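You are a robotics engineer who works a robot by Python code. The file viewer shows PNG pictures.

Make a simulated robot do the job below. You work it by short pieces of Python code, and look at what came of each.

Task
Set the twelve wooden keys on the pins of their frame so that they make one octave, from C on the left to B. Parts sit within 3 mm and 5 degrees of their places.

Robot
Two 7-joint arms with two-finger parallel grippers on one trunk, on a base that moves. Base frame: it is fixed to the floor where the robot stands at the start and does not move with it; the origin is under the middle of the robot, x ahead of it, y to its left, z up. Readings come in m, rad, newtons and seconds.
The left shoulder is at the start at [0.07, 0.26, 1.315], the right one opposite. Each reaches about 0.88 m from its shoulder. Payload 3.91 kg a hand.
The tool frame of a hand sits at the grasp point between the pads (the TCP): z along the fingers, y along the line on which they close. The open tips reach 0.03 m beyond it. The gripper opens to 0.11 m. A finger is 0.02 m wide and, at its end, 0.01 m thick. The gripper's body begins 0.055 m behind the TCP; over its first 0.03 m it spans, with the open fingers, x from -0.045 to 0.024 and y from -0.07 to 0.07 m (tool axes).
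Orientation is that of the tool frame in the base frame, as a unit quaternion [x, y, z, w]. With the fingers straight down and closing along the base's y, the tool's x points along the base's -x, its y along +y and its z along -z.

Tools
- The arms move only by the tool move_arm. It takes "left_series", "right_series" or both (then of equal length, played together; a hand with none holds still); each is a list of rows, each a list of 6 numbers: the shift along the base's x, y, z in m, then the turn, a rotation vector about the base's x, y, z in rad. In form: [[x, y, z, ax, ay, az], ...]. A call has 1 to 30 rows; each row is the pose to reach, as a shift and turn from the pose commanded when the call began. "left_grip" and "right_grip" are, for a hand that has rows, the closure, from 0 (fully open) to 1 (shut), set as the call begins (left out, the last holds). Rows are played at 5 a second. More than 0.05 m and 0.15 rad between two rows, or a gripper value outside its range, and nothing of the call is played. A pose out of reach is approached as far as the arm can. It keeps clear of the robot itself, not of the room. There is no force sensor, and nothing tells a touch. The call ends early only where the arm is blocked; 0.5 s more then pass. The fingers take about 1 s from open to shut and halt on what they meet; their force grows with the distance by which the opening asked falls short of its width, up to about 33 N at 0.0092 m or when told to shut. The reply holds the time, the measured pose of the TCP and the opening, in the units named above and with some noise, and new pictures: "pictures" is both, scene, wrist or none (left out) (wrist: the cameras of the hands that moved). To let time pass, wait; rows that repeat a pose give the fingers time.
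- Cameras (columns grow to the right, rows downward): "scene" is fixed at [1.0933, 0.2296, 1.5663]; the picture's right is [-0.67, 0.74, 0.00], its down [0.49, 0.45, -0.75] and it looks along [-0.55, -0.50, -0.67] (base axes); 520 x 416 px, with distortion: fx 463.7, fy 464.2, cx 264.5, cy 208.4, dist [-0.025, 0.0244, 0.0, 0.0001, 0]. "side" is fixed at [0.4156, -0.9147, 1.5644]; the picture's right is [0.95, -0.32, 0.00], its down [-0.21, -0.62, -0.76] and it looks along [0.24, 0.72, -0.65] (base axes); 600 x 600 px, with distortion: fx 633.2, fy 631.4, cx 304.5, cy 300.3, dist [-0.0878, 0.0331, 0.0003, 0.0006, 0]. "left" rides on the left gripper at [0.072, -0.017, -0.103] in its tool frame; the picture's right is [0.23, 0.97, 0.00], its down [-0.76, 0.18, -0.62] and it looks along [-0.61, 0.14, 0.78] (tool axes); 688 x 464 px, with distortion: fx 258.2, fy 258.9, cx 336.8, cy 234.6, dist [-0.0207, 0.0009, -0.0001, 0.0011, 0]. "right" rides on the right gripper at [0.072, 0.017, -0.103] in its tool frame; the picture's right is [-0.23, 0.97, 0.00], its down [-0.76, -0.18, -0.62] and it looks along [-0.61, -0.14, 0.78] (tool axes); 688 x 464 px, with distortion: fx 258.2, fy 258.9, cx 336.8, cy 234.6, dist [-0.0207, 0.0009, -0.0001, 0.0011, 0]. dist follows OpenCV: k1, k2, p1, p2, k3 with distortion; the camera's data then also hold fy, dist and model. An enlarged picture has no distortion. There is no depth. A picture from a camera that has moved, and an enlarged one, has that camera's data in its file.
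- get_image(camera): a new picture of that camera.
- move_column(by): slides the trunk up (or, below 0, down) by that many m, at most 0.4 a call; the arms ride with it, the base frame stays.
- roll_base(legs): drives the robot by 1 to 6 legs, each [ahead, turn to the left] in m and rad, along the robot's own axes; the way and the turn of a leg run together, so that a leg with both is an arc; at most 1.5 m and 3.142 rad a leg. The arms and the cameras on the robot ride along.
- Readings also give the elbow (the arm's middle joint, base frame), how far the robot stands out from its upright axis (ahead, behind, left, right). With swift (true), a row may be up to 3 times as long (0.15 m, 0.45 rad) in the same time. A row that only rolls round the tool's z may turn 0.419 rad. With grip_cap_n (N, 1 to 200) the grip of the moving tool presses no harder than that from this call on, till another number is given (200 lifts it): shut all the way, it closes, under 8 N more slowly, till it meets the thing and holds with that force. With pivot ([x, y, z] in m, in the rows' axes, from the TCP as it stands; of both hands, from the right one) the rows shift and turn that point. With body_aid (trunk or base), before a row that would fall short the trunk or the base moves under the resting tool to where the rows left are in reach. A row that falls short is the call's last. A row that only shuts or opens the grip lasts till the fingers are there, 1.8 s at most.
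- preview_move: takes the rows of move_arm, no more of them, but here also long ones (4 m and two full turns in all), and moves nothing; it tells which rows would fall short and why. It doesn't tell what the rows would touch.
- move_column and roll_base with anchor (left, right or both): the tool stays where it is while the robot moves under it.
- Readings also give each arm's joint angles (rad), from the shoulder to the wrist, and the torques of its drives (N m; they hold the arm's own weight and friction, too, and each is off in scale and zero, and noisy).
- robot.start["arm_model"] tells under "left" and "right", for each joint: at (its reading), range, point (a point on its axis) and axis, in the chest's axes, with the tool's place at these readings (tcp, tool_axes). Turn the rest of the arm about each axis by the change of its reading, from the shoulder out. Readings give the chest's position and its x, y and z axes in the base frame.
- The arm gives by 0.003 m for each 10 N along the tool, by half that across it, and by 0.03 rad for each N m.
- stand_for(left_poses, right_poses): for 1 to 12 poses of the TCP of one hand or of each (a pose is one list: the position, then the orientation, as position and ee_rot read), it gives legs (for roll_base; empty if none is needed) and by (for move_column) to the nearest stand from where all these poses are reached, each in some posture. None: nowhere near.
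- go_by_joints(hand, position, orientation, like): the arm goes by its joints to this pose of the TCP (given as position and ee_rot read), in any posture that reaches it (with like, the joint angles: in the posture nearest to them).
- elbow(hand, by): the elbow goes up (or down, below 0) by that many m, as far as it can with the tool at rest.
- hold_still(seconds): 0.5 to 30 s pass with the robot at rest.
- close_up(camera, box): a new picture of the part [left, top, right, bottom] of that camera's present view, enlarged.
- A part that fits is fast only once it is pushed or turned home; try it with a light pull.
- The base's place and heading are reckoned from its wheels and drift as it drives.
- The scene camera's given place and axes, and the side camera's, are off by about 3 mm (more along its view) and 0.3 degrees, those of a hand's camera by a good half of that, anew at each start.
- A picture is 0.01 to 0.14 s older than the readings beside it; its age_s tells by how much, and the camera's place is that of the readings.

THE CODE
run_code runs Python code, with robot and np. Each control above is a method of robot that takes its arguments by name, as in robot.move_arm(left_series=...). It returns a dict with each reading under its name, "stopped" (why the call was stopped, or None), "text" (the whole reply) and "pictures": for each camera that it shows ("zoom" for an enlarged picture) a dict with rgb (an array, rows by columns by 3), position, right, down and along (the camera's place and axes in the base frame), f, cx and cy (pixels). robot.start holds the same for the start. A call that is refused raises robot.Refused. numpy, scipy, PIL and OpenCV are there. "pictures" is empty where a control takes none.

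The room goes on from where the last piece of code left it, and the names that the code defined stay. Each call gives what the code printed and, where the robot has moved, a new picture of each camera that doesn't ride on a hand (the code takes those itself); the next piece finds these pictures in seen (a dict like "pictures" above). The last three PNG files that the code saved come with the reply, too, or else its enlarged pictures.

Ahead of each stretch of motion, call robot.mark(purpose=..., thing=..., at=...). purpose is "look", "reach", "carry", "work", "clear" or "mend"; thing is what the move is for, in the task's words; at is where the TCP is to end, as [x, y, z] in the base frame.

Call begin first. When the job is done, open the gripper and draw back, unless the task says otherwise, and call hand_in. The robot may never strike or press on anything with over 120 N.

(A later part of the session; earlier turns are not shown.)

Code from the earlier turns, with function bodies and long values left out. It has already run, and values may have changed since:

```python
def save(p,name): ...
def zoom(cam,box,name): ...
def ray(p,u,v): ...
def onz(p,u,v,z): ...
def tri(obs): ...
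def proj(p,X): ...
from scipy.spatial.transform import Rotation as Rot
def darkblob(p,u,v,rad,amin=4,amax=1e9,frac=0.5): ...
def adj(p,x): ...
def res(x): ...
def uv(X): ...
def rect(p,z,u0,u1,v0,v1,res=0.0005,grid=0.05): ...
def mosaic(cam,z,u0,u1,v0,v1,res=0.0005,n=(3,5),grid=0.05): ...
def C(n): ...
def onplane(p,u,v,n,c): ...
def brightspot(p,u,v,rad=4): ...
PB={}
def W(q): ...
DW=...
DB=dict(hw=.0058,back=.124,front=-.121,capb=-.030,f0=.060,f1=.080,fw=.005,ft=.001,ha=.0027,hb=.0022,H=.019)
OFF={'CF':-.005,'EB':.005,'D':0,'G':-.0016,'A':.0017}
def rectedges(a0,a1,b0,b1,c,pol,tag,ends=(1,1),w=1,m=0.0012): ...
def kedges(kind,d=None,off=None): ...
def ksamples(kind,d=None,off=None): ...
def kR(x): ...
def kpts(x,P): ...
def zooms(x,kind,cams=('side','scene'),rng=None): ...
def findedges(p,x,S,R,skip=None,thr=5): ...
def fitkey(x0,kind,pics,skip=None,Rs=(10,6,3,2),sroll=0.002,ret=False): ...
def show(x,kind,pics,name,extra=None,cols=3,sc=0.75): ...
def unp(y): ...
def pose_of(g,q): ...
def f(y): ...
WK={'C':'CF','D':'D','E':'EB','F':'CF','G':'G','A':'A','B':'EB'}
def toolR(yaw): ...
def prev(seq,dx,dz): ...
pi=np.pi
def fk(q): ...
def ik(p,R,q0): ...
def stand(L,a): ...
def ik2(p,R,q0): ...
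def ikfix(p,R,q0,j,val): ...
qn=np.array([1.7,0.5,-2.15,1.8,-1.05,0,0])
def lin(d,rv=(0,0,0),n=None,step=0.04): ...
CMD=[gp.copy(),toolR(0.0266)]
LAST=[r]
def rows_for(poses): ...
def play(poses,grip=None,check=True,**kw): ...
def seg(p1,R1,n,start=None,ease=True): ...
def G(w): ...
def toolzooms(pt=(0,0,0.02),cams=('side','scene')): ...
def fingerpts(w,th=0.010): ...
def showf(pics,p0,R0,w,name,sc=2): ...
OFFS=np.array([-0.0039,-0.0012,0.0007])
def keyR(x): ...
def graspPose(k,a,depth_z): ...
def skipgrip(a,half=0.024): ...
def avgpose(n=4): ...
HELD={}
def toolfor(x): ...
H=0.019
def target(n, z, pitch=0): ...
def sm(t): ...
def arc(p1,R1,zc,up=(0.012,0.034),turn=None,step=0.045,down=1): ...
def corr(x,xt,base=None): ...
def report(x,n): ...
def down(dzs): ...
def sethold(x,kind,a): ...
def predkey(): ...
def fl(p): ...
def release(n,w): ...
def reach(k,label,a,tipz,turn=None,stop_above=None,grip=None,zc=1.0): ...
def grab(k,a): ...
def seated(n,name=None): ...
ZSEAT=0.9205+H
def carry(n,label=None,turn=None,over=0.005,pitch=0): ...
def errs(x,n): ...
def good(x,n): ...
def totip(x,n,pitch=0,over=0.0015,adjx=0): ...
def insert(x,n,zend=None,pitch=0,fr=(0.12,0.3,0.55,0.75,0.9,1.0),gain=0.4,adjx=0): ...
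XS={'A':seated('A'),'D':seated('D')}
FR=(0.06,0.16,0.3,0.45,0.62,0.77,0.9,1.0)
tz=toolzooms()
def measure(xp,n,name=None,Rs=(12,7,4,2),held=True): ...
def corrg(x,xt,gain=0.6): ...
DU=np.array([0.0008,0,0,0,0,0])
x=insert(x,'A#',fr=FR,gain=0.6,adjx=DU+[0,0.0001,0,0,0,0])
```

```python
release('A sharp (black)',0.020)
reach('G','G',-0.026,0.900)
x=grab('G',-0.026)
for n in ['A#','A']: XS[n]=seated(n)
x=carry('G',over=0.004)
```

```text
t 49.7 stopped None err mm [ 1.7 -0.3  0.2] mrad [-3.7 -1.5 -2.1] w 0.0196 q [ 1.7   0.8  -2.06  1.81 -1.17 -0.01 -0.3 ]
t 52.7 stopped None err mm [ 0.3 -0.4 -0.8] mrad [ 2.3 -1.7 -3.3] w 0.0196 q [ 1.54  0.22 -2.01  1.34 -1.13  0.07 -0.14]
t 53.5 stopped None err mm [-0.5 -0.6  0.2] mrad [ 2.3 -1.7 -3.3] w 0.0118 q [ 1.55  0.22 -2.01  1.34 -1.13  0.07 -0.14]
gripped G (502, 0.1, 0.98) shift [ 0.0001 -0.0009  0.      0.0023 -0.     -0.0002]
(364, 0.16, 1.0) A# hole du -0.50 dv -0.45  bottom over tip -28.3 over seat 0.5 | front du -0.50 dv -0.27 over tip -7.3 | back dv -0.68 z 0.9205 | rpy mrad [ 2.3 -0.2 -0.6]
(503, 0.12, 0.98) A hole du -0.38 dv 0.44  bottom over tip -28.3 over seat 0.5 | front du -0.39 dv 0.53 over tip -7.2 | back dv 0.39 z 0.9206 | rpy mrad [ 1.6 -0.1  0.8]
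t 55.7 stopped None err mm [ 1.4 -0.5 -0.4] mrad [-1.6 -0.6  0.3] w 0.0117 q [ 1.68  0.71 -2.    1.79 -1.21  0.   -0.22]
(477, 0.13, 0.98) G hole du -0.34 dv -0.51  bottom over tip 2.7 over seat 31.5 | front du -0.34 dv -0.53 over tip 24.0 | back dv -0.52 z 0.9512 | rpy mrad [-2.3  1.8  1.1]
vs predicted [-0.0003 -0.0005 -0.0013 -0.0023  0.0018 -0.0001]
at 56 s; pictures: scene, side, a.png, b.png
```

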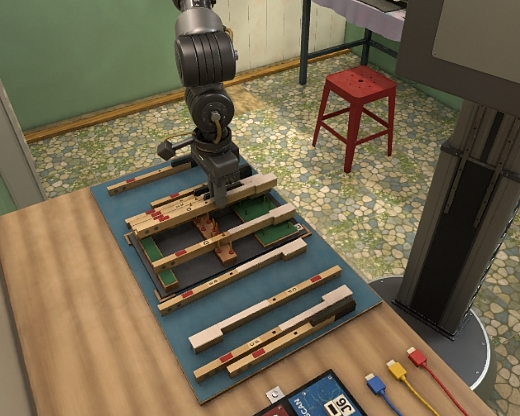

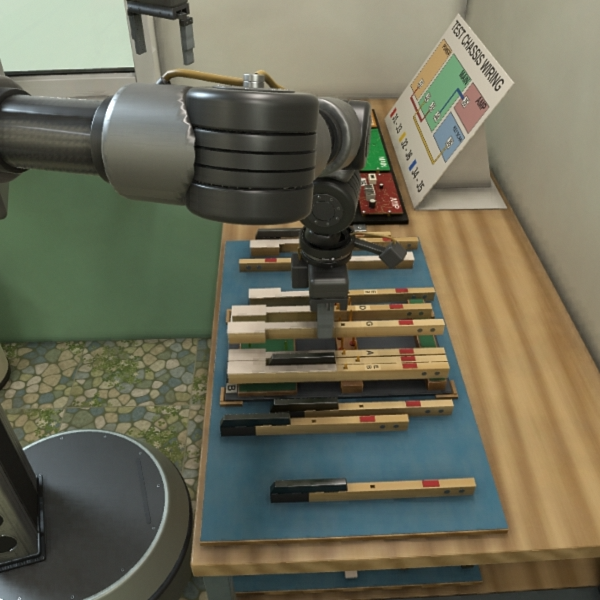

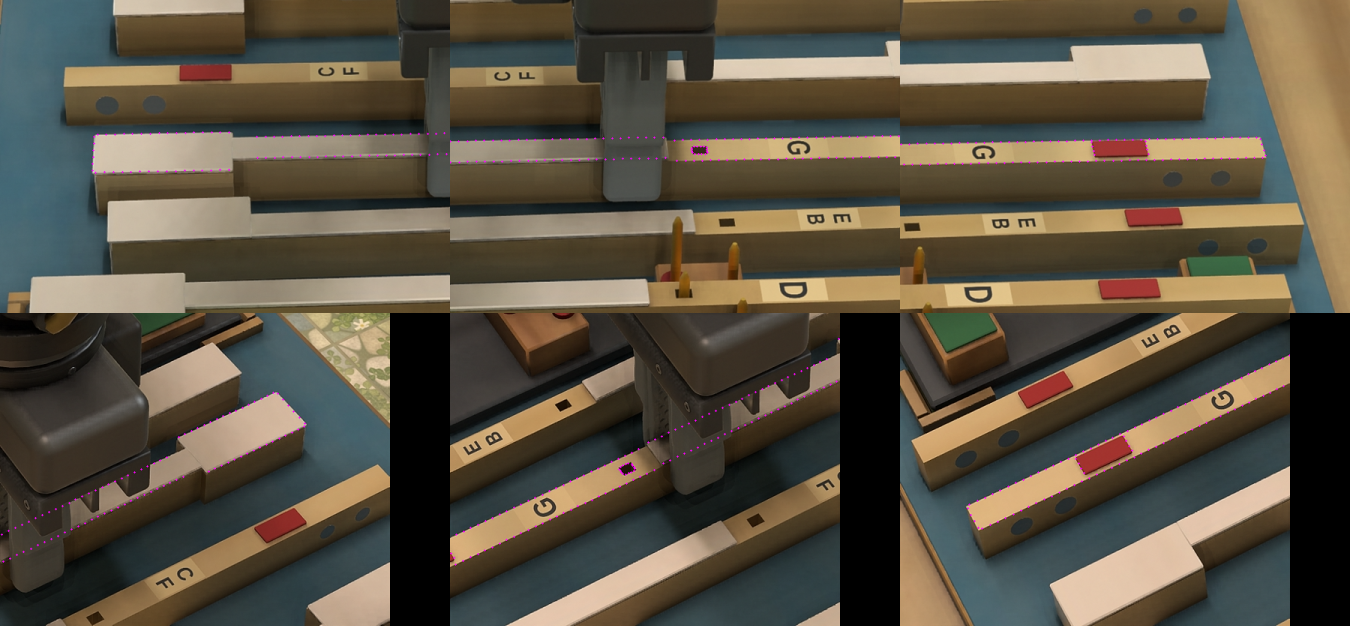

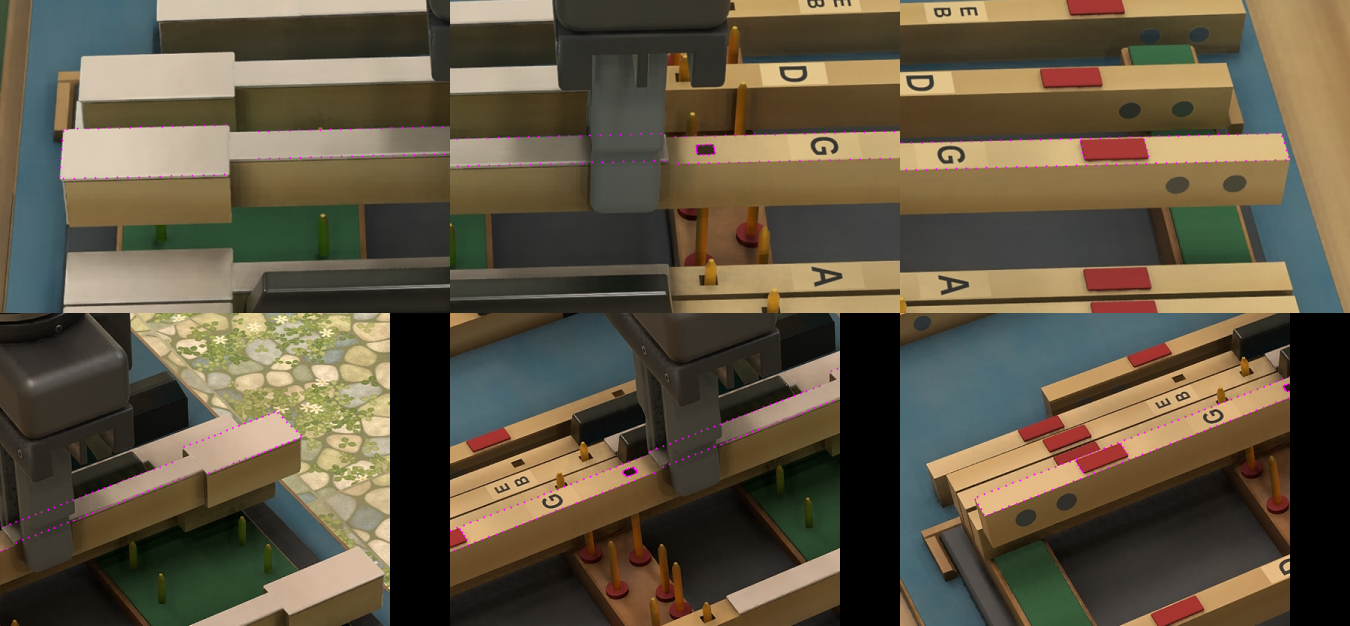

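```python
def headgap(x,n,xn,nn):
    # least gap between the heads of key n (pose x) and its neighbour nn (pose xn), mm
    s=np.sign(PB[nn][1]-PB[n][1]); out=[]
    for a in (DW['front'],DW['headb']):
        p=x[:3]+kR(x)@[a,OFF[WK[n]]+s*DW['hh'],0]; q=xn[:3]+kR(xn)@[a,OFF[WK[nn]]-s*DW['hh'],0]; out.append(s*(q[1]-p[1])*1e3)
    return np.round(out,2)
print(headgap(x,'G',XS['A'],'A'))
ad=np.array([0.0003,0.0007,0,0,0,-0.002])
x=totip(x,'G',over=0.001,adjx=ad); hg=headgap(x,'G',XS['A'],'A'); print(hg)
if good(x,'G') and hg.min()>0.5: x=insert(x,'G',gain=0.5,adjx=[0.0008,0.0004,0,0,0,-0.002])
```

```text
[0.14 0.15]
t 56.3 stopped None err mm [-0.2 -1.1 -1.4] mrad [-1.6  0.5  1.4] w 0.0117 q [ 1.67  0.71 -2.    1.79 -1.21  0.   -0.22]
(479, 0.18, 0.98) G hole du 0.24 dv 0.02  bottom over tip 1.3 over seat 30.1 | front du 0.24 dv -0.02 over tip 22.7 | back dv 0.01 z 0.9499 | rpy mrad [-2.1  1.8  1.2]
[0.64 0.66]
t 57.9 stopped None err mm [ 0.9 -0.9 -1. ] mrad [-1.6  1.4 -1.6] w 0.0117 q [ 1.61  0.7  -2.01  1.75 -1.17 -0.04 -0.25]
(504, 0.11, 1.0) G hole du 0.90 dv 0.19  bottom over tip -27.6 over seat 1.2 | front du 0.90 dv 0.27 over tip -6.4 | back dv 0.07 z 0.9210 | rpy mrad [-2.1  1.2  0.3]
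at 58 s; pictures: scene, side, b.png
```

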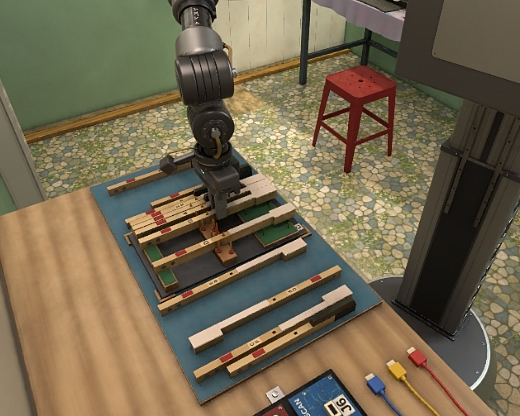

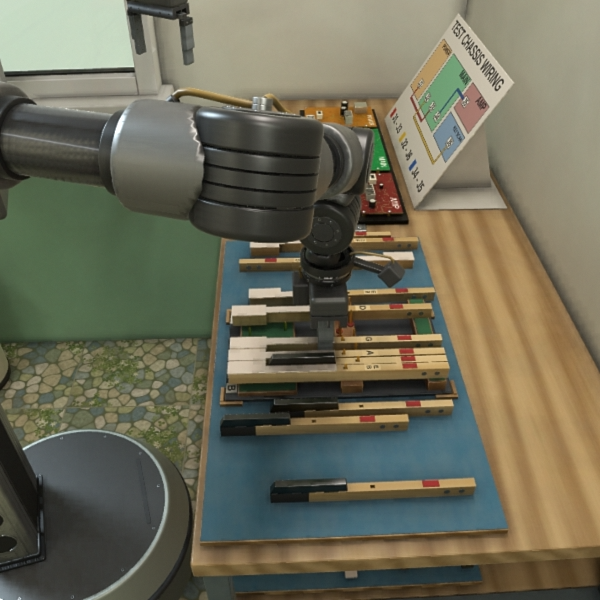

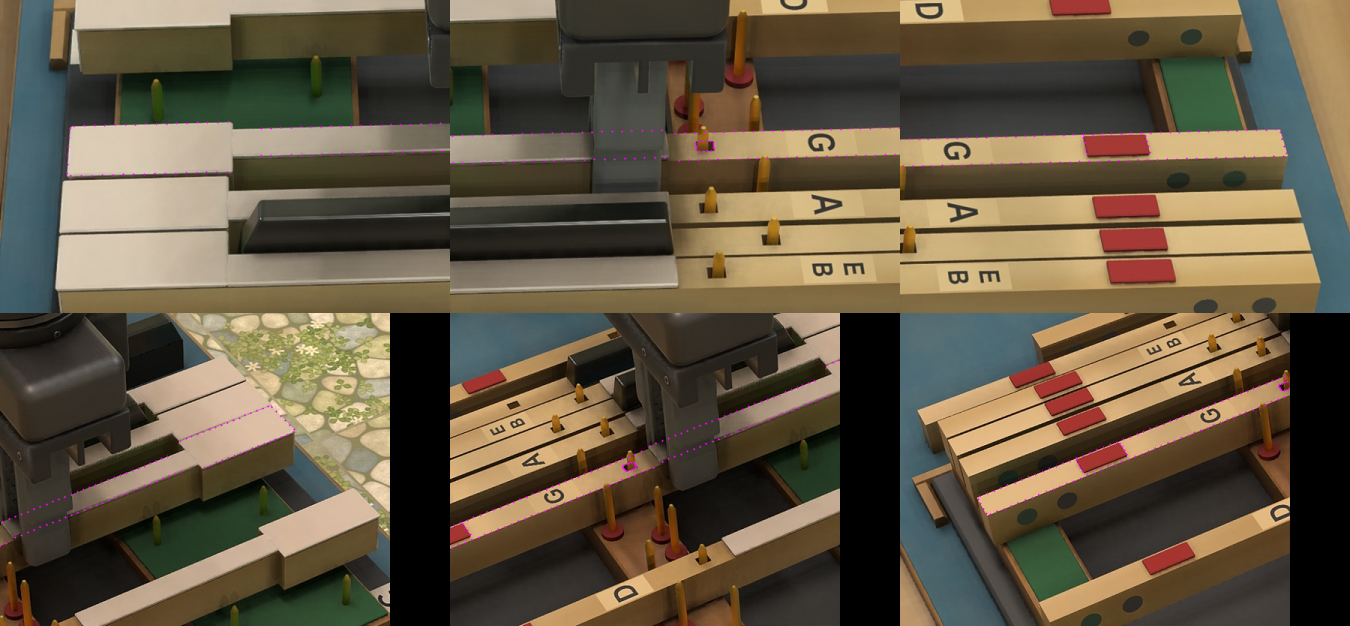

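```python
release('G',0.0178)
reach('k1','G sharp (black)',-0.045,0.9154)
x=grab('k1',-0.045)
for n in ['G','A']: XS[n]=seated(n)
BIAS=np.array([-0.0002,-0.0004,-0.0003,0,0,0.0])
x=carry('G#','G sharp (black)',over=0.004)
def tailgap(x,n,nn):
    xn=XS[nn]; s=np.sign(PB[nn][1]-PB[n][1]); out=[]; hw=DW['hw'] if n in WK else DB['hw']
    for u in (0.631,0.75,0.875):
        p=x[:3]+kR(x)@[u-x[0],s*hw,-H]; q=xn[:3]+kR(xn)@[u-xn[0],-s*DW['hw'],0]; out.append(s*(q[1]-p[1])*1e3)
    return np.round(out,2)
print(tailgap(x,'G#','G'),tailgap(x,'G#','A'))
```

```text
t 58.7 stopped None err mm [ 0.5 -0.9 -1.5] mrad [-1.6  1.4 -1.6] w 0.0176 q [ 1.61  0.7  -2.01  1.74 -1.17 -0.04 -0.25]
t 62.0 stopped None err mm [-1.2  0.2  0.1] mrad [ 0.3 -2.  -0.8] w 0.0176 q [ 1.55 -0.09 -2.02  1.13 -1.15  0.17 -0.03]
t 62.6 stopped None err mm [-1.   0.4  0.1] mrad [ 0.3 -2.  -0.8] w 0.01 q [ 1.55 -0.09 -2.02  1.13 -1.15  0.17 -0.03]
gripped k1 (379, 0.11, 1.0) shift [ 0.     -0.0004  0.0001  0.0176  0.0005 -0.0001]
(596, 0.09, 1.0) G hole du 0.36 dv 0.42  bottom over tip -28.3 over seat 0.5 | front du 0.36 dv 0.59 over tip -7.2 | back dv 0.19 z 0.9205 | rpy mrad [ 1.  -0.1 -0.4]
(603, 0.14, 1.0) A hole du -0.37 dv -0.61  bottom over tip -28.2 over seat 0.6 | front du -0.37 dv -0.66 over tip -7.2 | back dv -0.51 z 0.9206 | rpy mrad [ 0.2 -0.1  1.9]
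t 65.5 stopped None err mm [ 0.6 -0.1  0.9] mrad [-0.2 -2.1 -1.7] w 0.01 q [ 1.74  0.73 -2.05  1.83 -1.2   0.03 -0.21]
(324, 0.13, 1.0) G# hole du -0.31 dv -0.04  bottom over tip 5.5 over seat 34.3 | front du -0.31 dv 0.17 over tip 26.7 | back dv -0.35 z 0.9542 | rpy mrad [ 4.1  1.1 -1.3]
vs predicted [-0.0005 -0.0005  0.0012  0.0041  0.0011 -0.0025]
[1.76 1.87 1.97] [2.3  1.93 1.53]
at 66 s; pictures: scene, side, a.png, b.png
```

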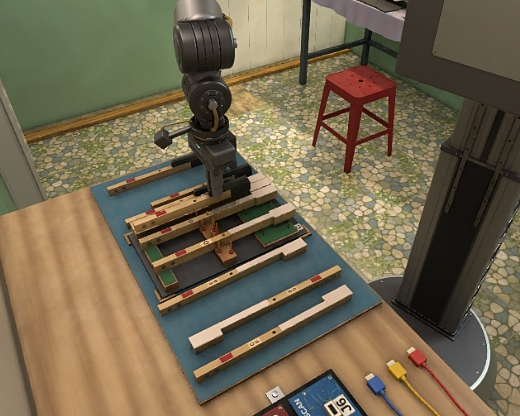

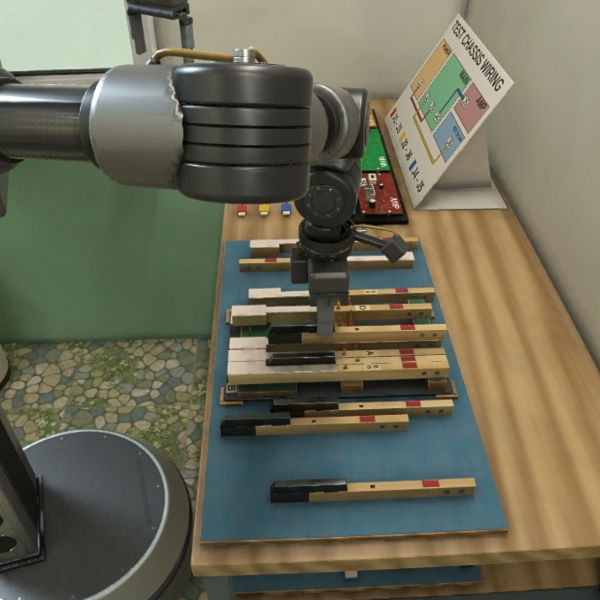

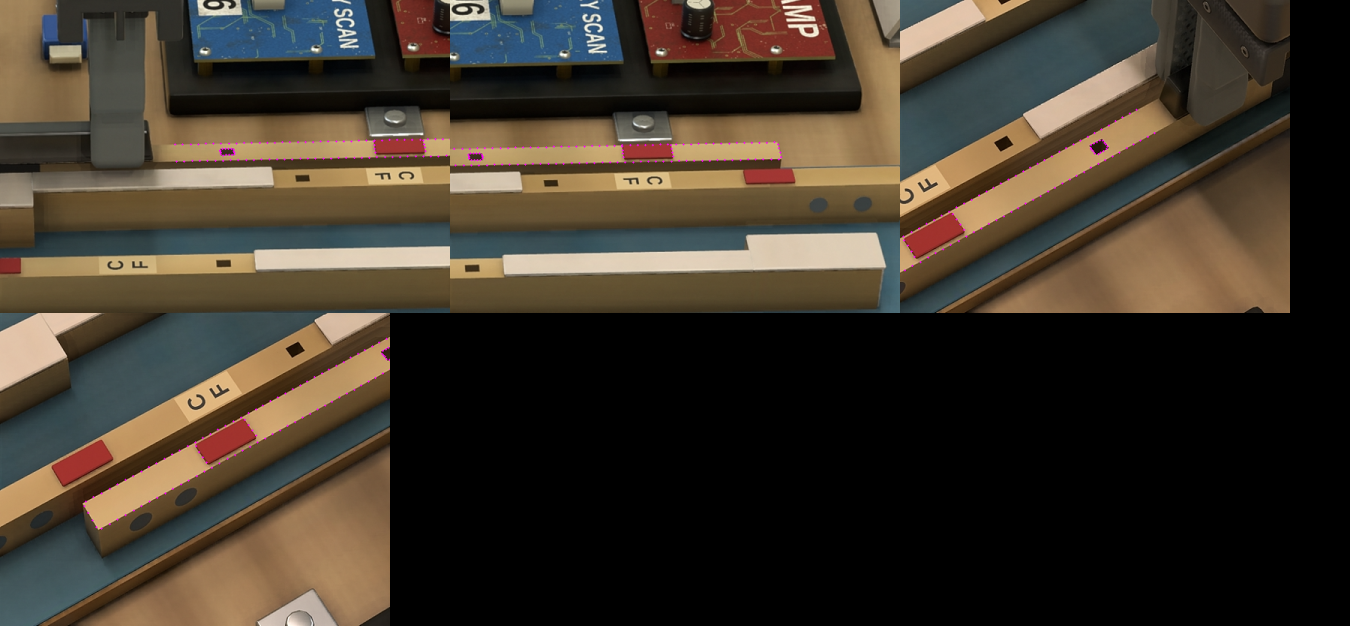

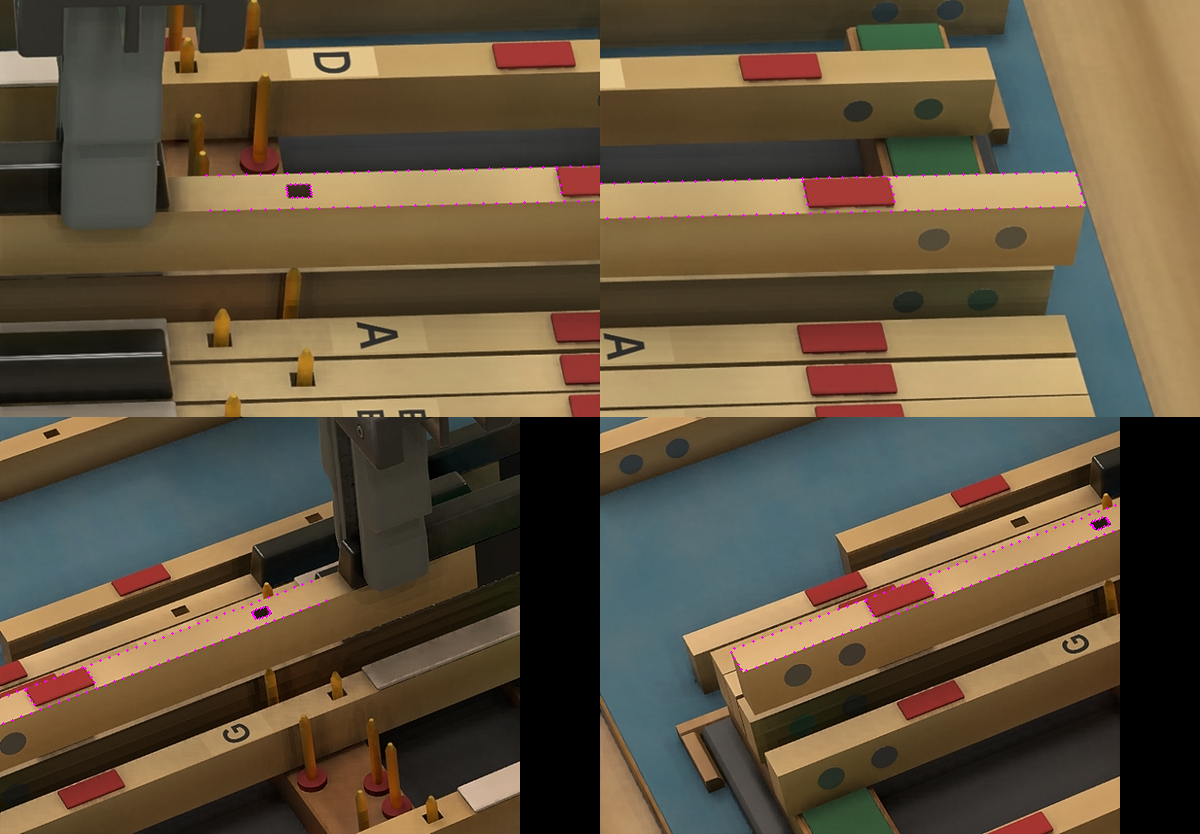

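```python
x=insert(x,'G#',fr=FR,gain=0.6,adjx=[0.0005,0.0002,0,0,0,0])
```

```text
t 67.6 stopped None err mm [-0.3 -0.8  0.7] mrad [ 0.1 -3.4 -3.1] w 0.0099 q [ 1.67  0.71 -2.06  1.78 -1.15 -0.02 -0.24]
(361, 0.14, 1.0) G# hole du 0.30 dv 0.16  bottom over tip -28.3 over seat 0.5 | front du 0.30 dv 0.28 over tip -7.3 | back dv -0.03 z 0.9207 | rpy mrad [ 3.2 -1.5 -0.4]
at 68 s; pictures: scene, side, b.png
```

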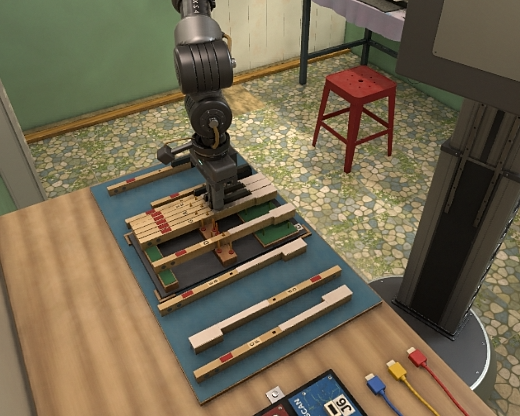

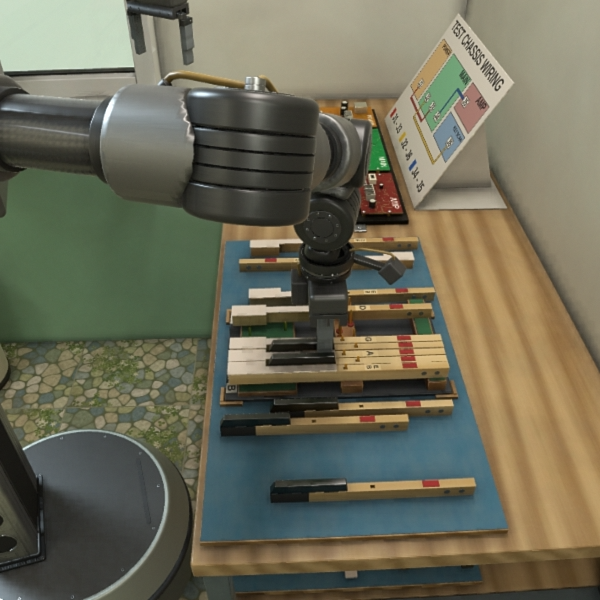

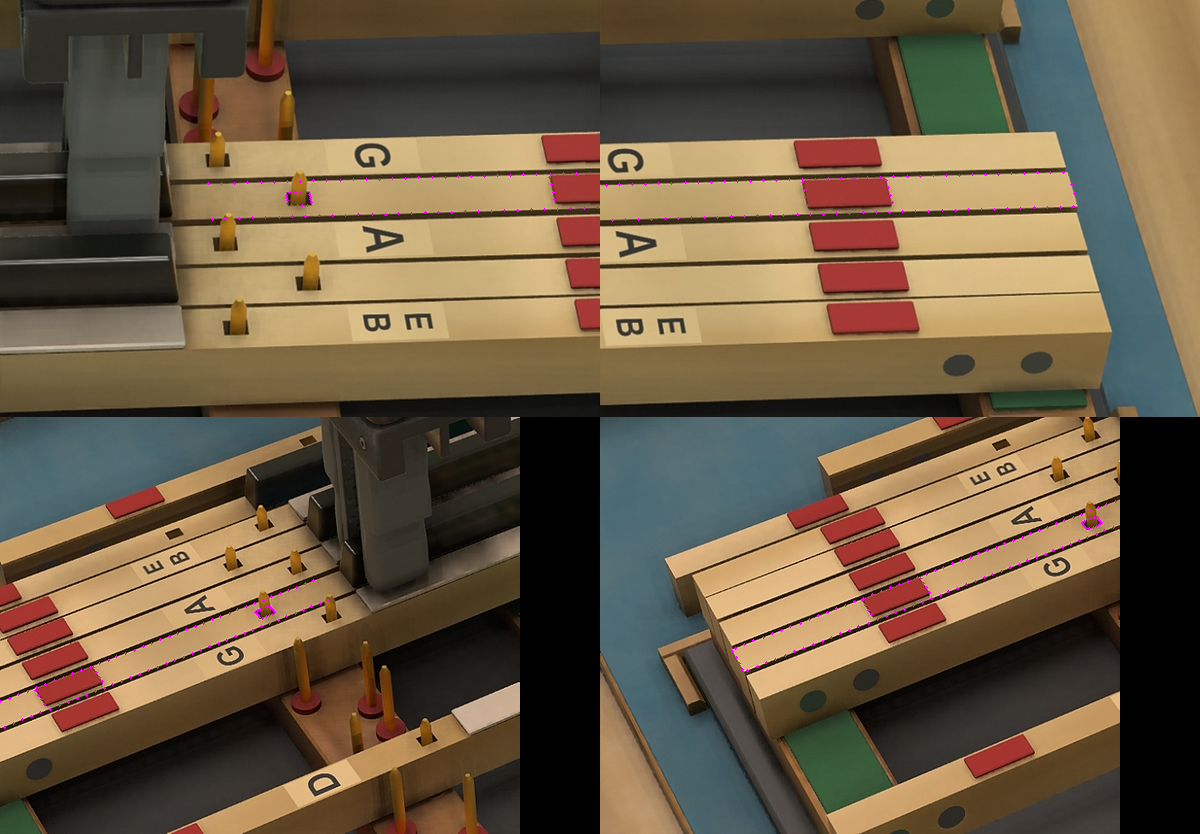

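```python
def reachpath(k,a,tipz,turn=None,zc=1.0,up=(0.008,0.022,0.04)):
    p,R=graspPose(k,a,tipz)
    path=arc(np.r_[p[:2],max(0.972,p[2]+0.03)],R,zc,turn=turn,up=up)[:-1]
    for i in range(len(up),len(path)-1): path[i][0][2]=max(path[i][0][2],zc-0.008)
    return path,[(p+[0,0,h],R) for h in (0.022,0.007,0.001,0)]
for turn in (-1,1):
    pa,pb=reachpath('CF2',-0.026,0.900,turn)
    print(turn,len(pa),len(pb))
    print(robot.preview_move(right_series=rows_for(pa[::2]+[pa[-1]]+pb))['text'])
b=np.array(LAST[0]['chest position']); print(b)
p,R=graspPose('CF2',-0.026,0.900)
for j5 in (-1.4,-1.3,-1.2,-1.1):
    q,e=ikfix(p-b,(Rot.from_rotvec([0,0,pi])*R).as_matrix(),qn,4,j5); print(np.round(q,2),q[6]+pi)
```

```text
-1 28 4
every row is in reach
1 28 4
every row is in reach
[0.1429 0.0016 1.3223]
[ 1.35  0.09 -1.6   0.92 -1.4  -0.14 -0.46] 2.679706360026986
[ 1.42  0.08 -1.78  0.97 -1.3   0.   -0.38] 2.7655949386613474
[ 1.48  0.07 -1.94  1.02 -1.2   0.11 -0.29] 2.8481975076127286
[ 1.53  0.06 -2.08  1.06 -1.1   0.2  -0.21] 2.9281340684146073
at 68 s; pictures: scene, side
```

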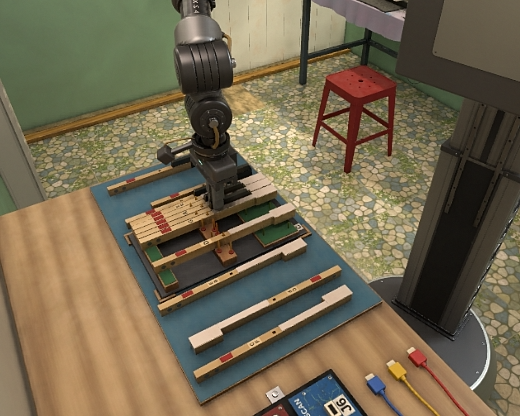

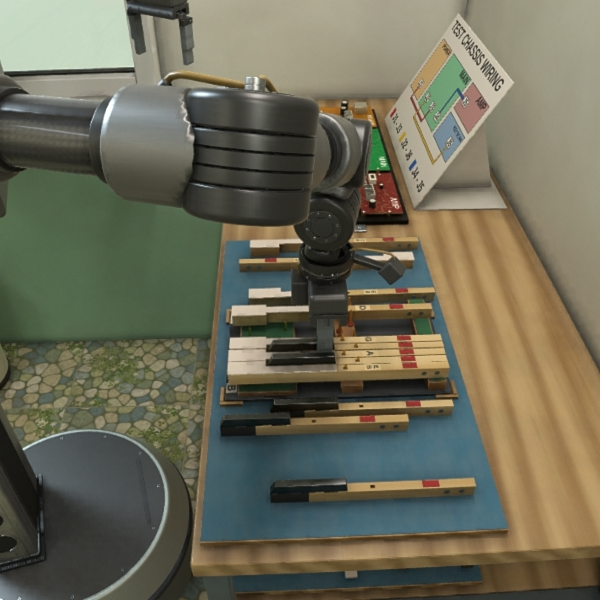

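```python
def reach(k,label,a,tipz,turn=None,grip=None,zc=1.0):
    pa,pb=reachpath(k,a,tipz,turn,zc); path=pa+pb
    if grip is not None or len(path)>30:
        play(path[:3]); path=path[3:]
    robot.mark(purpose='reach',thing='key '+label,at=fl(path[-1][0]))
    play(path,grip)
release('G sharp (black)',0.0158)
reach('CF2','F',-0.026,0.900,turn=-1,grip=G(0.022))
x=grab('CF2',-0.026)
for n in ['G#','G','A','A#']: XS[n]=seated(n)
BIAS=np.array([0.0,-0.0008,0.0,0,0,-0.004])
x=carry('F',turn=1,over=0.005)
print(headgap(x,'F',XS['G'],'G'))
```

```text
t 68.2 stopped None err mm [ 0.5 -0.2 -0.5] mrad [ 3.2  3.1 -5.1] w 0.0155 q [ 1.67  0.72 -2.06  1.78 -1.15 -0.02 -0.24]
t 69.3 stopped None err mm [ 0.6 -0.3 -0.1] mrad [ 3.2  3.1 -5.1] w 0.0155 q [ 1.74  0.74 -2.03  1.83 -1.22  0.04 -0.22]
t 75.5 stopped None err mm [ 0.  -0.1 -1.4] mrad [3.7 2.5 1. ] w 0.0215 q [ 1.49  0.07 -1.95  1.03 -1.19  0.13  2.86]
t 76.0 stopped None err mm [0.2 0.1 0.4] mrad [3.7 2.5 1. ] w 0.0113 q [ 1.49  0.07 -1.95  1.03 -1.19  0.13  2.86]
gripped CF2 (490, 0.14, 0.99) shift [ 0.0001 -0.0005 -0.     -0.001   0.0001 -0.0016]
(363, 0.14, 1.0) G# hole du 0.33 dv 0.20  bottom over tip -28.2 over seat 0.6 | front du 0.33 dv 0.51 over tip -7.2 | back dv -0.23 z 0.9205 | rpy mrad [ 1.1  0.  -2.3]
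(509, 0.1, 0.91) G hole du 0.37 dv 0.39  bottom over tip -28.3 over seat 0.5 | front du 0.37 dv 0.54 over tip -7.2 | back dv 0.19 z 0.9205 | rpy mrad [ 0.   0.1 -0.2]
(528, 0.16, 0.99) A hole du -0.37 dv -0.64  bottom over tip -28.3 over seat 0.5 | front du -0.37 dv -0.67 over tip -7.2 | back dv -0.55 z 0.9206 | rpy mrad [-2.2 -0.2  1.8]
(366, 0.18, 1.0) A# hole du -0.50 dv -0.44  bottom over tip -28.3 over seat 0.5 | front du -0.50 dv -0.36 over tip -7.2 | back dv -0.54 z 0.9205 | rpy mrad [ 3.5 -0.1  0.4]
t 82.4 stopped None err mm [0.6 0.9 0.2] mrad [0.1 6.3 3. ] w 0.0112 q [ 1.78  0.61 -2.17  1.79 -1.07  0.07 -0.15]
(406, 0.14, 0.92) F hole du 0.61 dv -0.19  bottom over tip 5.4 over seat 34.2 | front du 0.64 dv -0.75 over tip 27.0 | back dv 0.33 z 0.9536 | rpy mrad [1.5 4.1 4.9]
vs predicted [ 0.0007 -0.001   0.0004  0.0015  0.0041 -0.0003]
[-0.35 -0.08]
at 82 s; pictures: scene, side, a.png, b.png
```

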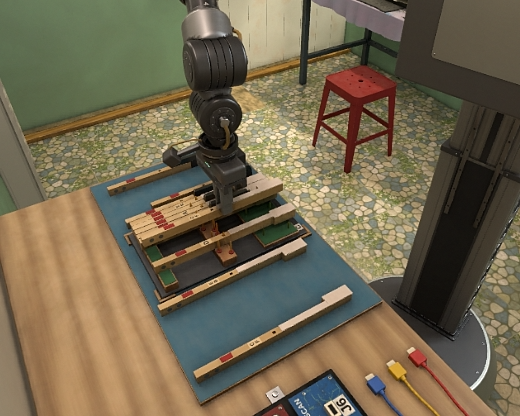

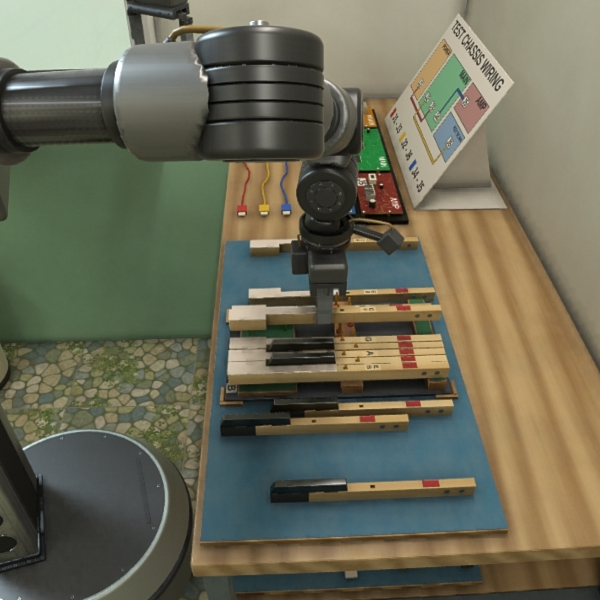

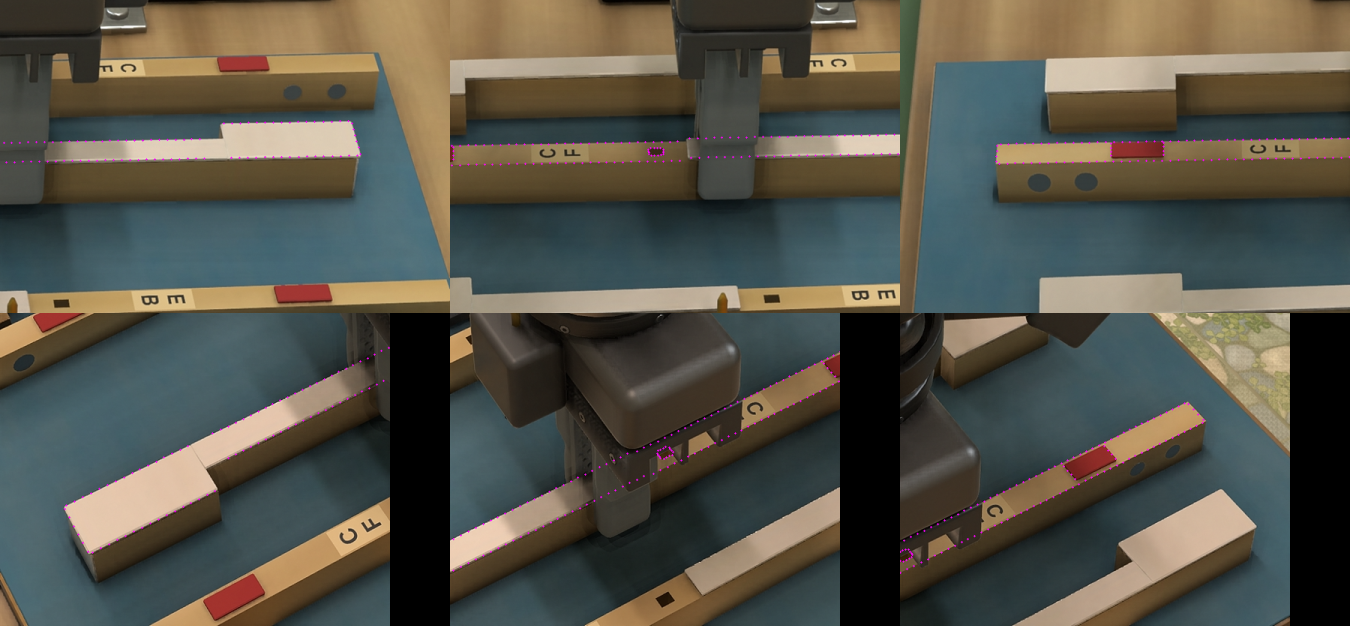

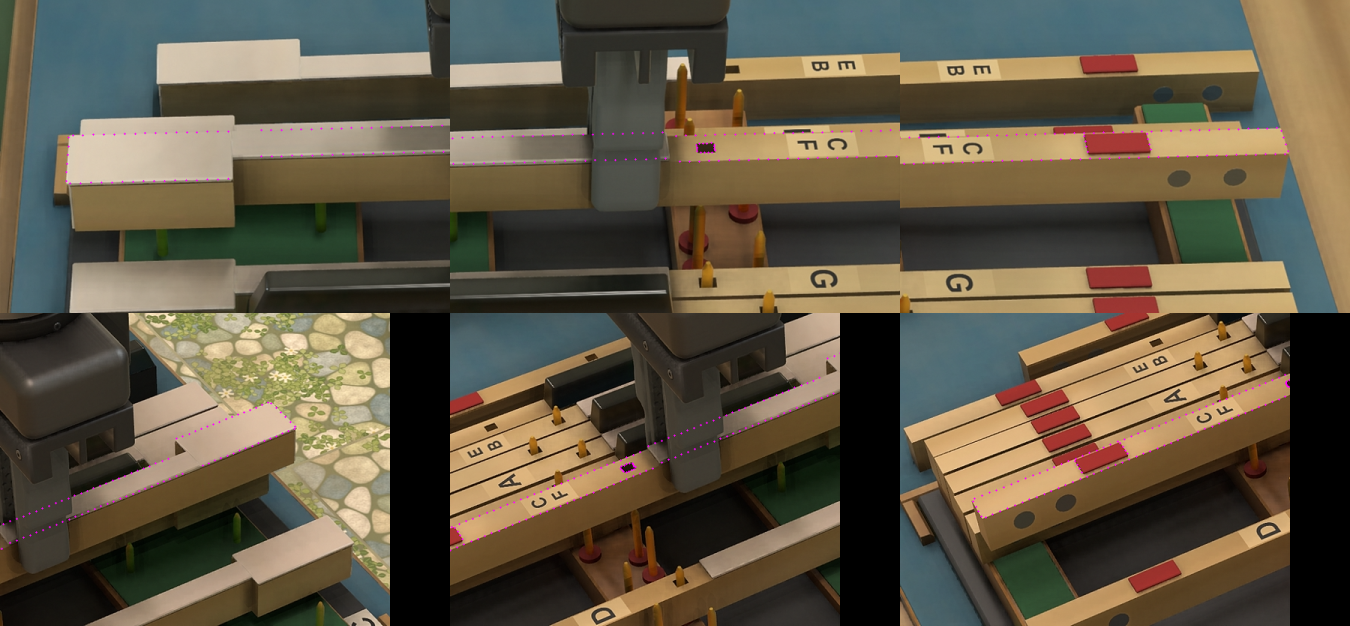

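```python
ad=np.array([0.0,0.0005,0,0,0,-0.004])
x=totip(x,'F',over=0.0012,adjx=ad); hg=headgap(x,'F',XS['G'],'G'); print(hg)
if good(x,'F') and hg.min()>0.5: x=insert(x,'F',gain=0.4,adjx=[0.0004,0.0002,0,0,0,-0.001])
```

```text
t 83.0 stopped None err mm [0.1 1.2 0.7] mrad [-4.4 -2.  -0.6] w 0.0112 q [ 1.77  0.6  -2.17  1.79 -1.06  0.05 -0.13]
(420, 0.16, 0.92) F hole du 0.29 dv 0.14  bottom over tip 1.1 over seat 29.9 | front du 0.28 dv 0.45 over tip 21.9 | back dv -0.26 z 0.9503 | rpy mrad [-2.6 -2.3 -1.7]
[1.11 1.04]
t 84.4 stopped None err mm [0.2 0.9 0.5] mrad [-4.7 -0.9 -1.3] w 0.0112 q [ 1.7   0.59 -2.18  1.75 -1.03  0.02 -0.16]
(501, 0.14, 1.0) F hole du 0.23 dv -0.03  bottom over tip -28.0 over seat 0.8 | front du 0.22 dv 0.34 over tip -7.1 | back dv -0.49 z 0.9209 | rpy mrad [ 1.4 -0.7 -2.1]
at 84 s; pictures: scene, side, b.png
```

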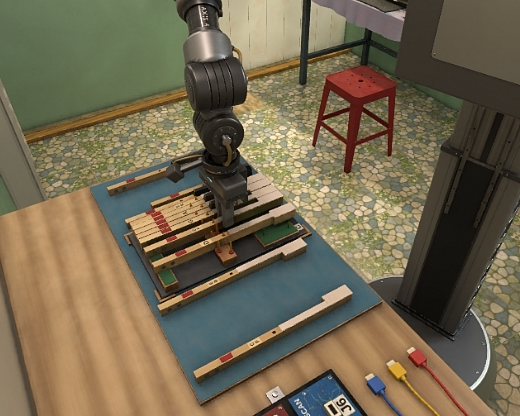

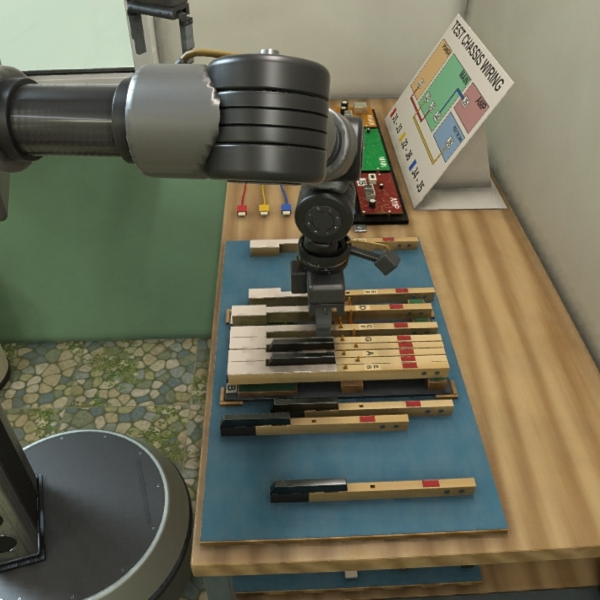

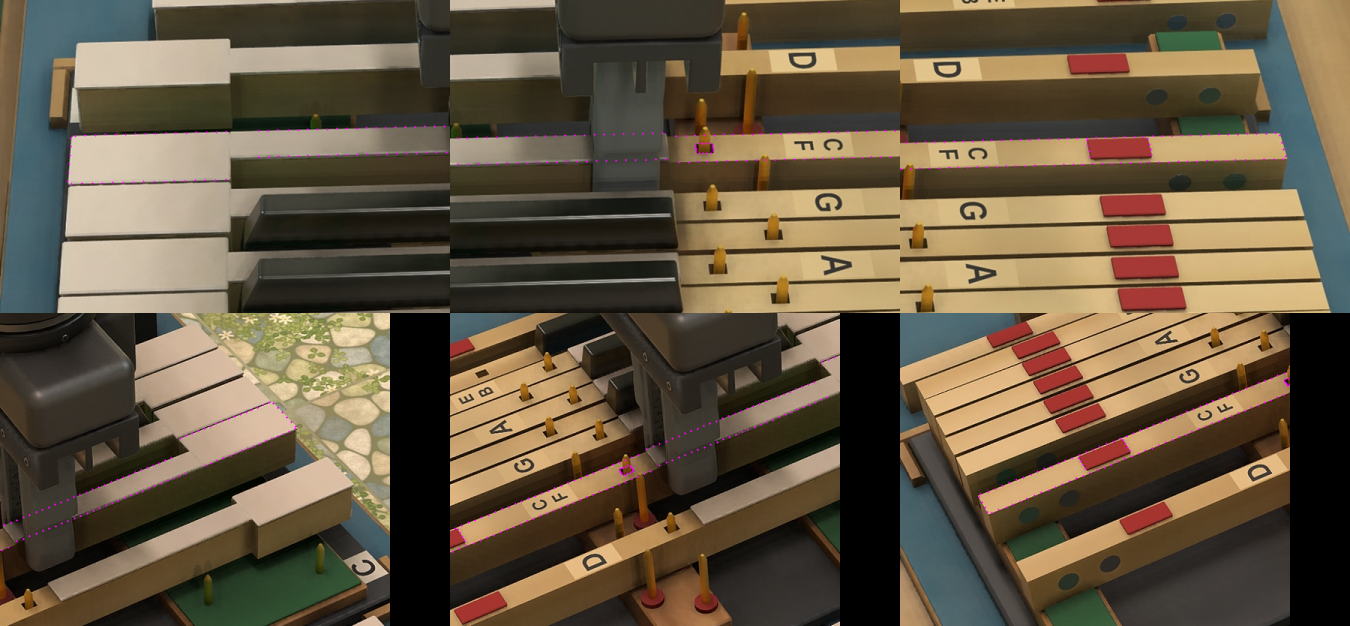

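```python
xt=target('F',ZSEAT)+[0.0002,-0.0005,0,0,0,0.0]
play([corrg(x,xt,1.0)])
x=measure(xt,'F'); 
release('F',0.0166)
for n in ['F','G','D']: XS[n]=seated(n)
```

```text
t 84.9 stopped None err mm [0.1 1.2 0.7] mrad [-4.4 -3.6 -6.6] w 0.0112 q [ 1.7   0.59 -2.18  1.75 -1.03  0.01 -0.16]
(502, 0.11, 1.0) F hole du 0.20 dv -0.46  bottom over tip -28.3 over seat 0.5 | front du 0.19 dv -0.02 over tip -7.3 | back dv -0.99 z 0.9207 | rpy mrad [-0.7 -1.2 -2.6]
t 85.4 stopped None err mm [0.1 1.1 0.4] mrad [-2.7 -1.3  3.6] w 0.0164 q [ 1.7   0.59 -2.18  1.75 -1.03  0.01 -0.17]
(557, 0.14, 0.96) F hole du 0.08 dv 0.07  bottom over tip -28.3 over seat 0.5 | front du 0.11 dv -0.55 over tip -7.2 | back dv 0.67 z 0.9205 | rpy mrad [1.  0.1 5.4]
(520, 0.12, 0.87) G hole du 0.37 dv 0.41  bottom over tip -28.3 over seat 0.5 | front du 0.37 dv 0.39 over tip -7.2 | back dv 0.39 z 0.9205 | rpy mrad [ 2.1 -0.   1.1]
(555, 0.16, 0.97) D hole du -0.10 dv -0.26  bottom over tip -28.3 over seat 0.5 | front du -0.10 dv -0.55 over tip -7.3 | back dv 0.06 z 0.9205 | rpy mrad [ 0.1 -0.3  3.5]
at 85 s; pictures: scene, side, 498_zoom.png, 499_zoom.png, 500_zoom.png
```

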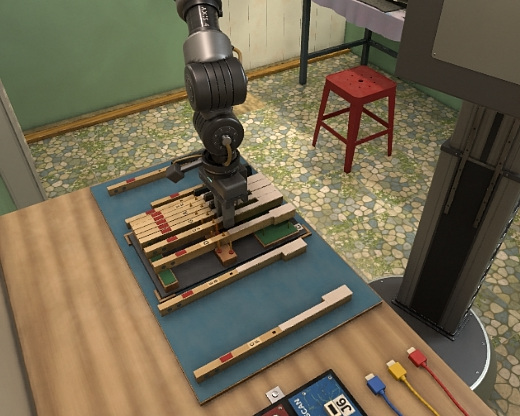

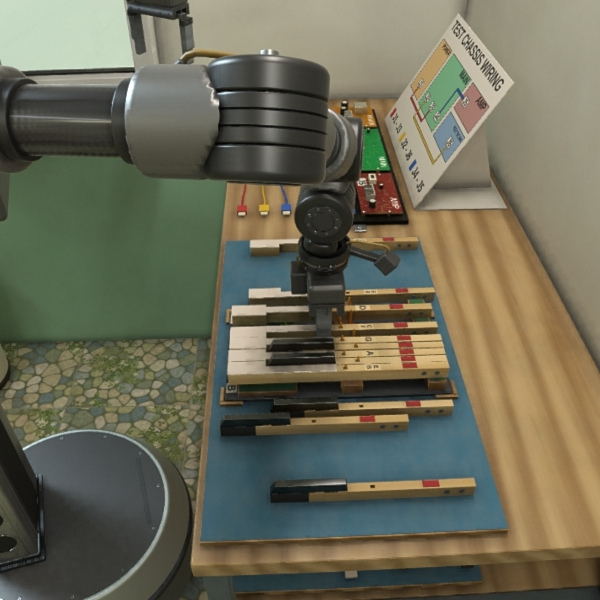

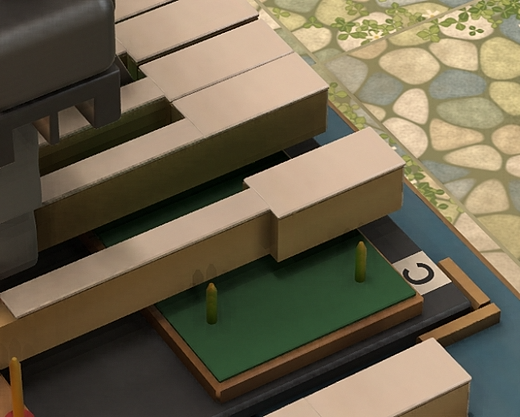

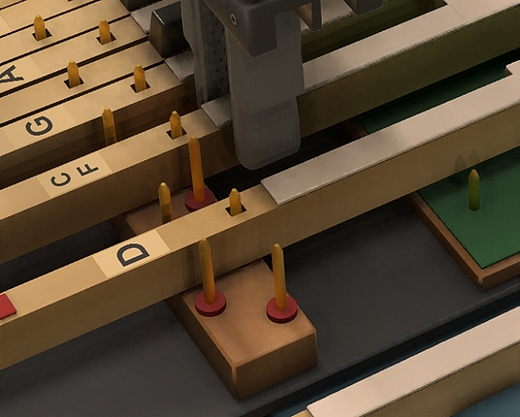

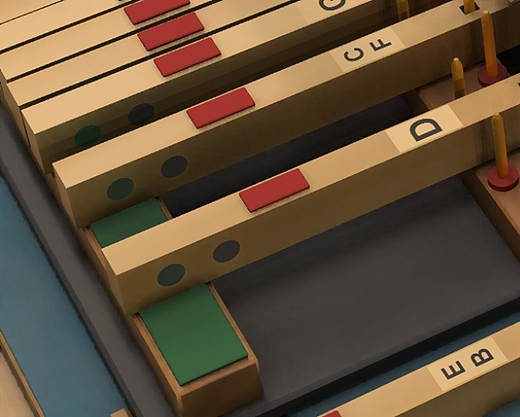

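```python
reach('EB1','E',0.040,0.9052,grip=G(0.021))
x=grab('EB1',0.040)
for n in ['F','D']: XS[n]=seated(n)
tz=toolzooms(); showf(tz,CMD[0]+W(OFFS),CMD[1],LAST[0]['right_grip_width'],'b.png',sc=2)
print(HELD['t'])
```

```text
t 86.4 stopped None err mm [-0.2  1.   0.4] mrad [-2.4 -3.3  3.6] w 0.0164 q [ 1.78  0.61 -2.15  1.81 -1.09  0.06 -0.14]
Traceback (most recent call last):
  File "code43", line 2, in <module>
    reach('EB1','E',0.040,0.9052,grip=G(0.021))
    ~~~~~^^^^^^^^^^^^^^^^^^^^^^^^^^^^^^^^^^^^^^
  File "code40", line 7, in reach
    play(path,grip)
    ~~~~^^^^^^^^^^^
  File "code21", line 19, in play
    r=robot.move_arm(right_series=rows,**kw); LAST[0]=r
Refused: row 2 steps farther than a row can; nothing moved
at 86 s; pictures: scene, side
```

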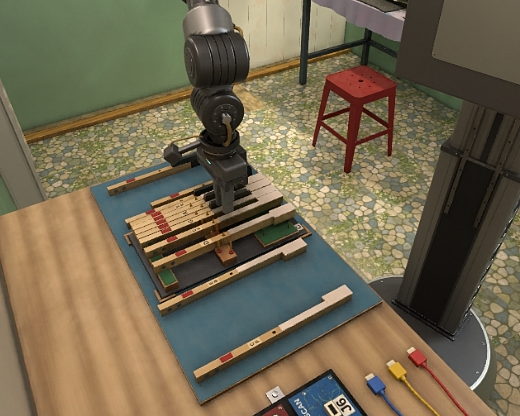

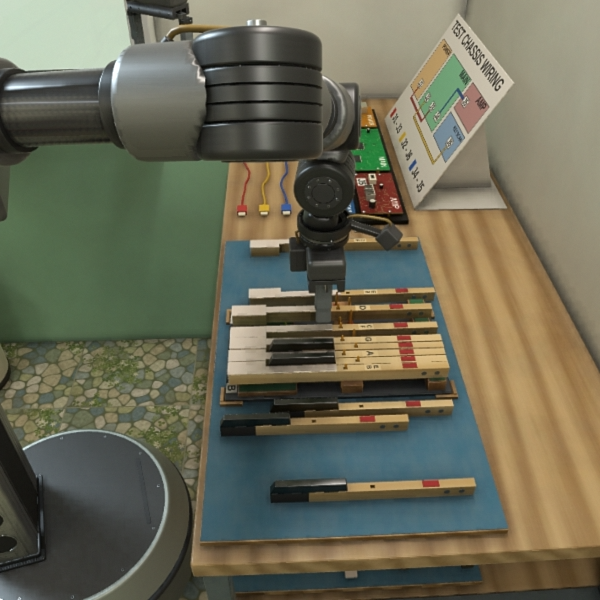

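```python
_arc=arc
def arc(p1,R1,zc,up=(0.012,0.034),turn=None,step=0.045,down=1):
    while True:
        path=_arc(p1,R1,zc,up,turn,step,down); P=np.array([CMD[0]]+[q[0] for q in path])
        if np.linalg.norm(np.diff(P,axis=0),axis=1).max()<0.046: return path
        step*=0.93
pa,pb=reachpath('EB1',0.040,0.9052,up=())
print([np.round(uv(q[0]),3) for q in pa+pb])
robot.mark(purpose='reach',thing='key E',at=fl(pb[-1][0]))
play(pa+pb,G(0.021))
x=grab('EB1',0.040)
for n in ['F','D']: XS[n]=seated(n)
tz=toolzooms(); showf(tz,CMD[0]+W(OFFS),CMD[1],LAST[0]['right_grip_width'],'b.png',sc=2)
print(HELD['t'])
```

```text
[array([ 0.721, -0.079,  1.   ]), array([ 0.742, -0.052,  1.   ]), array([ 0.767, -0.02 ,  1.   ]), array([0.789, 0.008, 0.992]), array([0.799, 0.02 , 0.976]), array([0.799, 0.02 , 0.956]), array([0.799, 0.02 , 0.942]), array([0.799, 0.02 , 0.936]), array([0.799, 0.02 , 0.934])]
t 88.6 stopped None err mm [ 0.1 -0.1 -0.8] mrad [ 0.   0.  -5.1] w 0.0205 q [ 1.58  0.21 -2.18  1.08 -1.02  0.28 -0.35]
t 89.1 stopped None err mm [ 0.5  0.1 -1. ] mrad [ 0.   0.  -3.1] w 0.0112 q [ 1.58  0.21 -2.18  1.08 -1.02  0.28 -0.36]
gripped EB1 (471, 0.1, 0.99) shift [ 0.0002 -0.001   0.0001  0.0232 -0.0004 -0.0031]
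(463, 0.13, 0.97) F hole du 0.11 dv 0.09  bottom over tip -28.3 over seat 0.5 | front du 0.13 dv -0.53 over tip -7.2 | back dv 0.68 z 0.9205 | rpy mrad [2.2 0.  5.4]
(493, 0.13, 0.97) D hole du -0.04 dv -0.25  bottom over tip -28.3 over seat 0.5 | front du -0.04 dv -0.56 over tip -7.3 | back dv 0.09 z 0.9205 | rpy mrad [ 0.4 -0.3  3.6]
[-0.0398  0.001   0.0235]
at 89 s; pictures: scene, side, a.png, b.png
```

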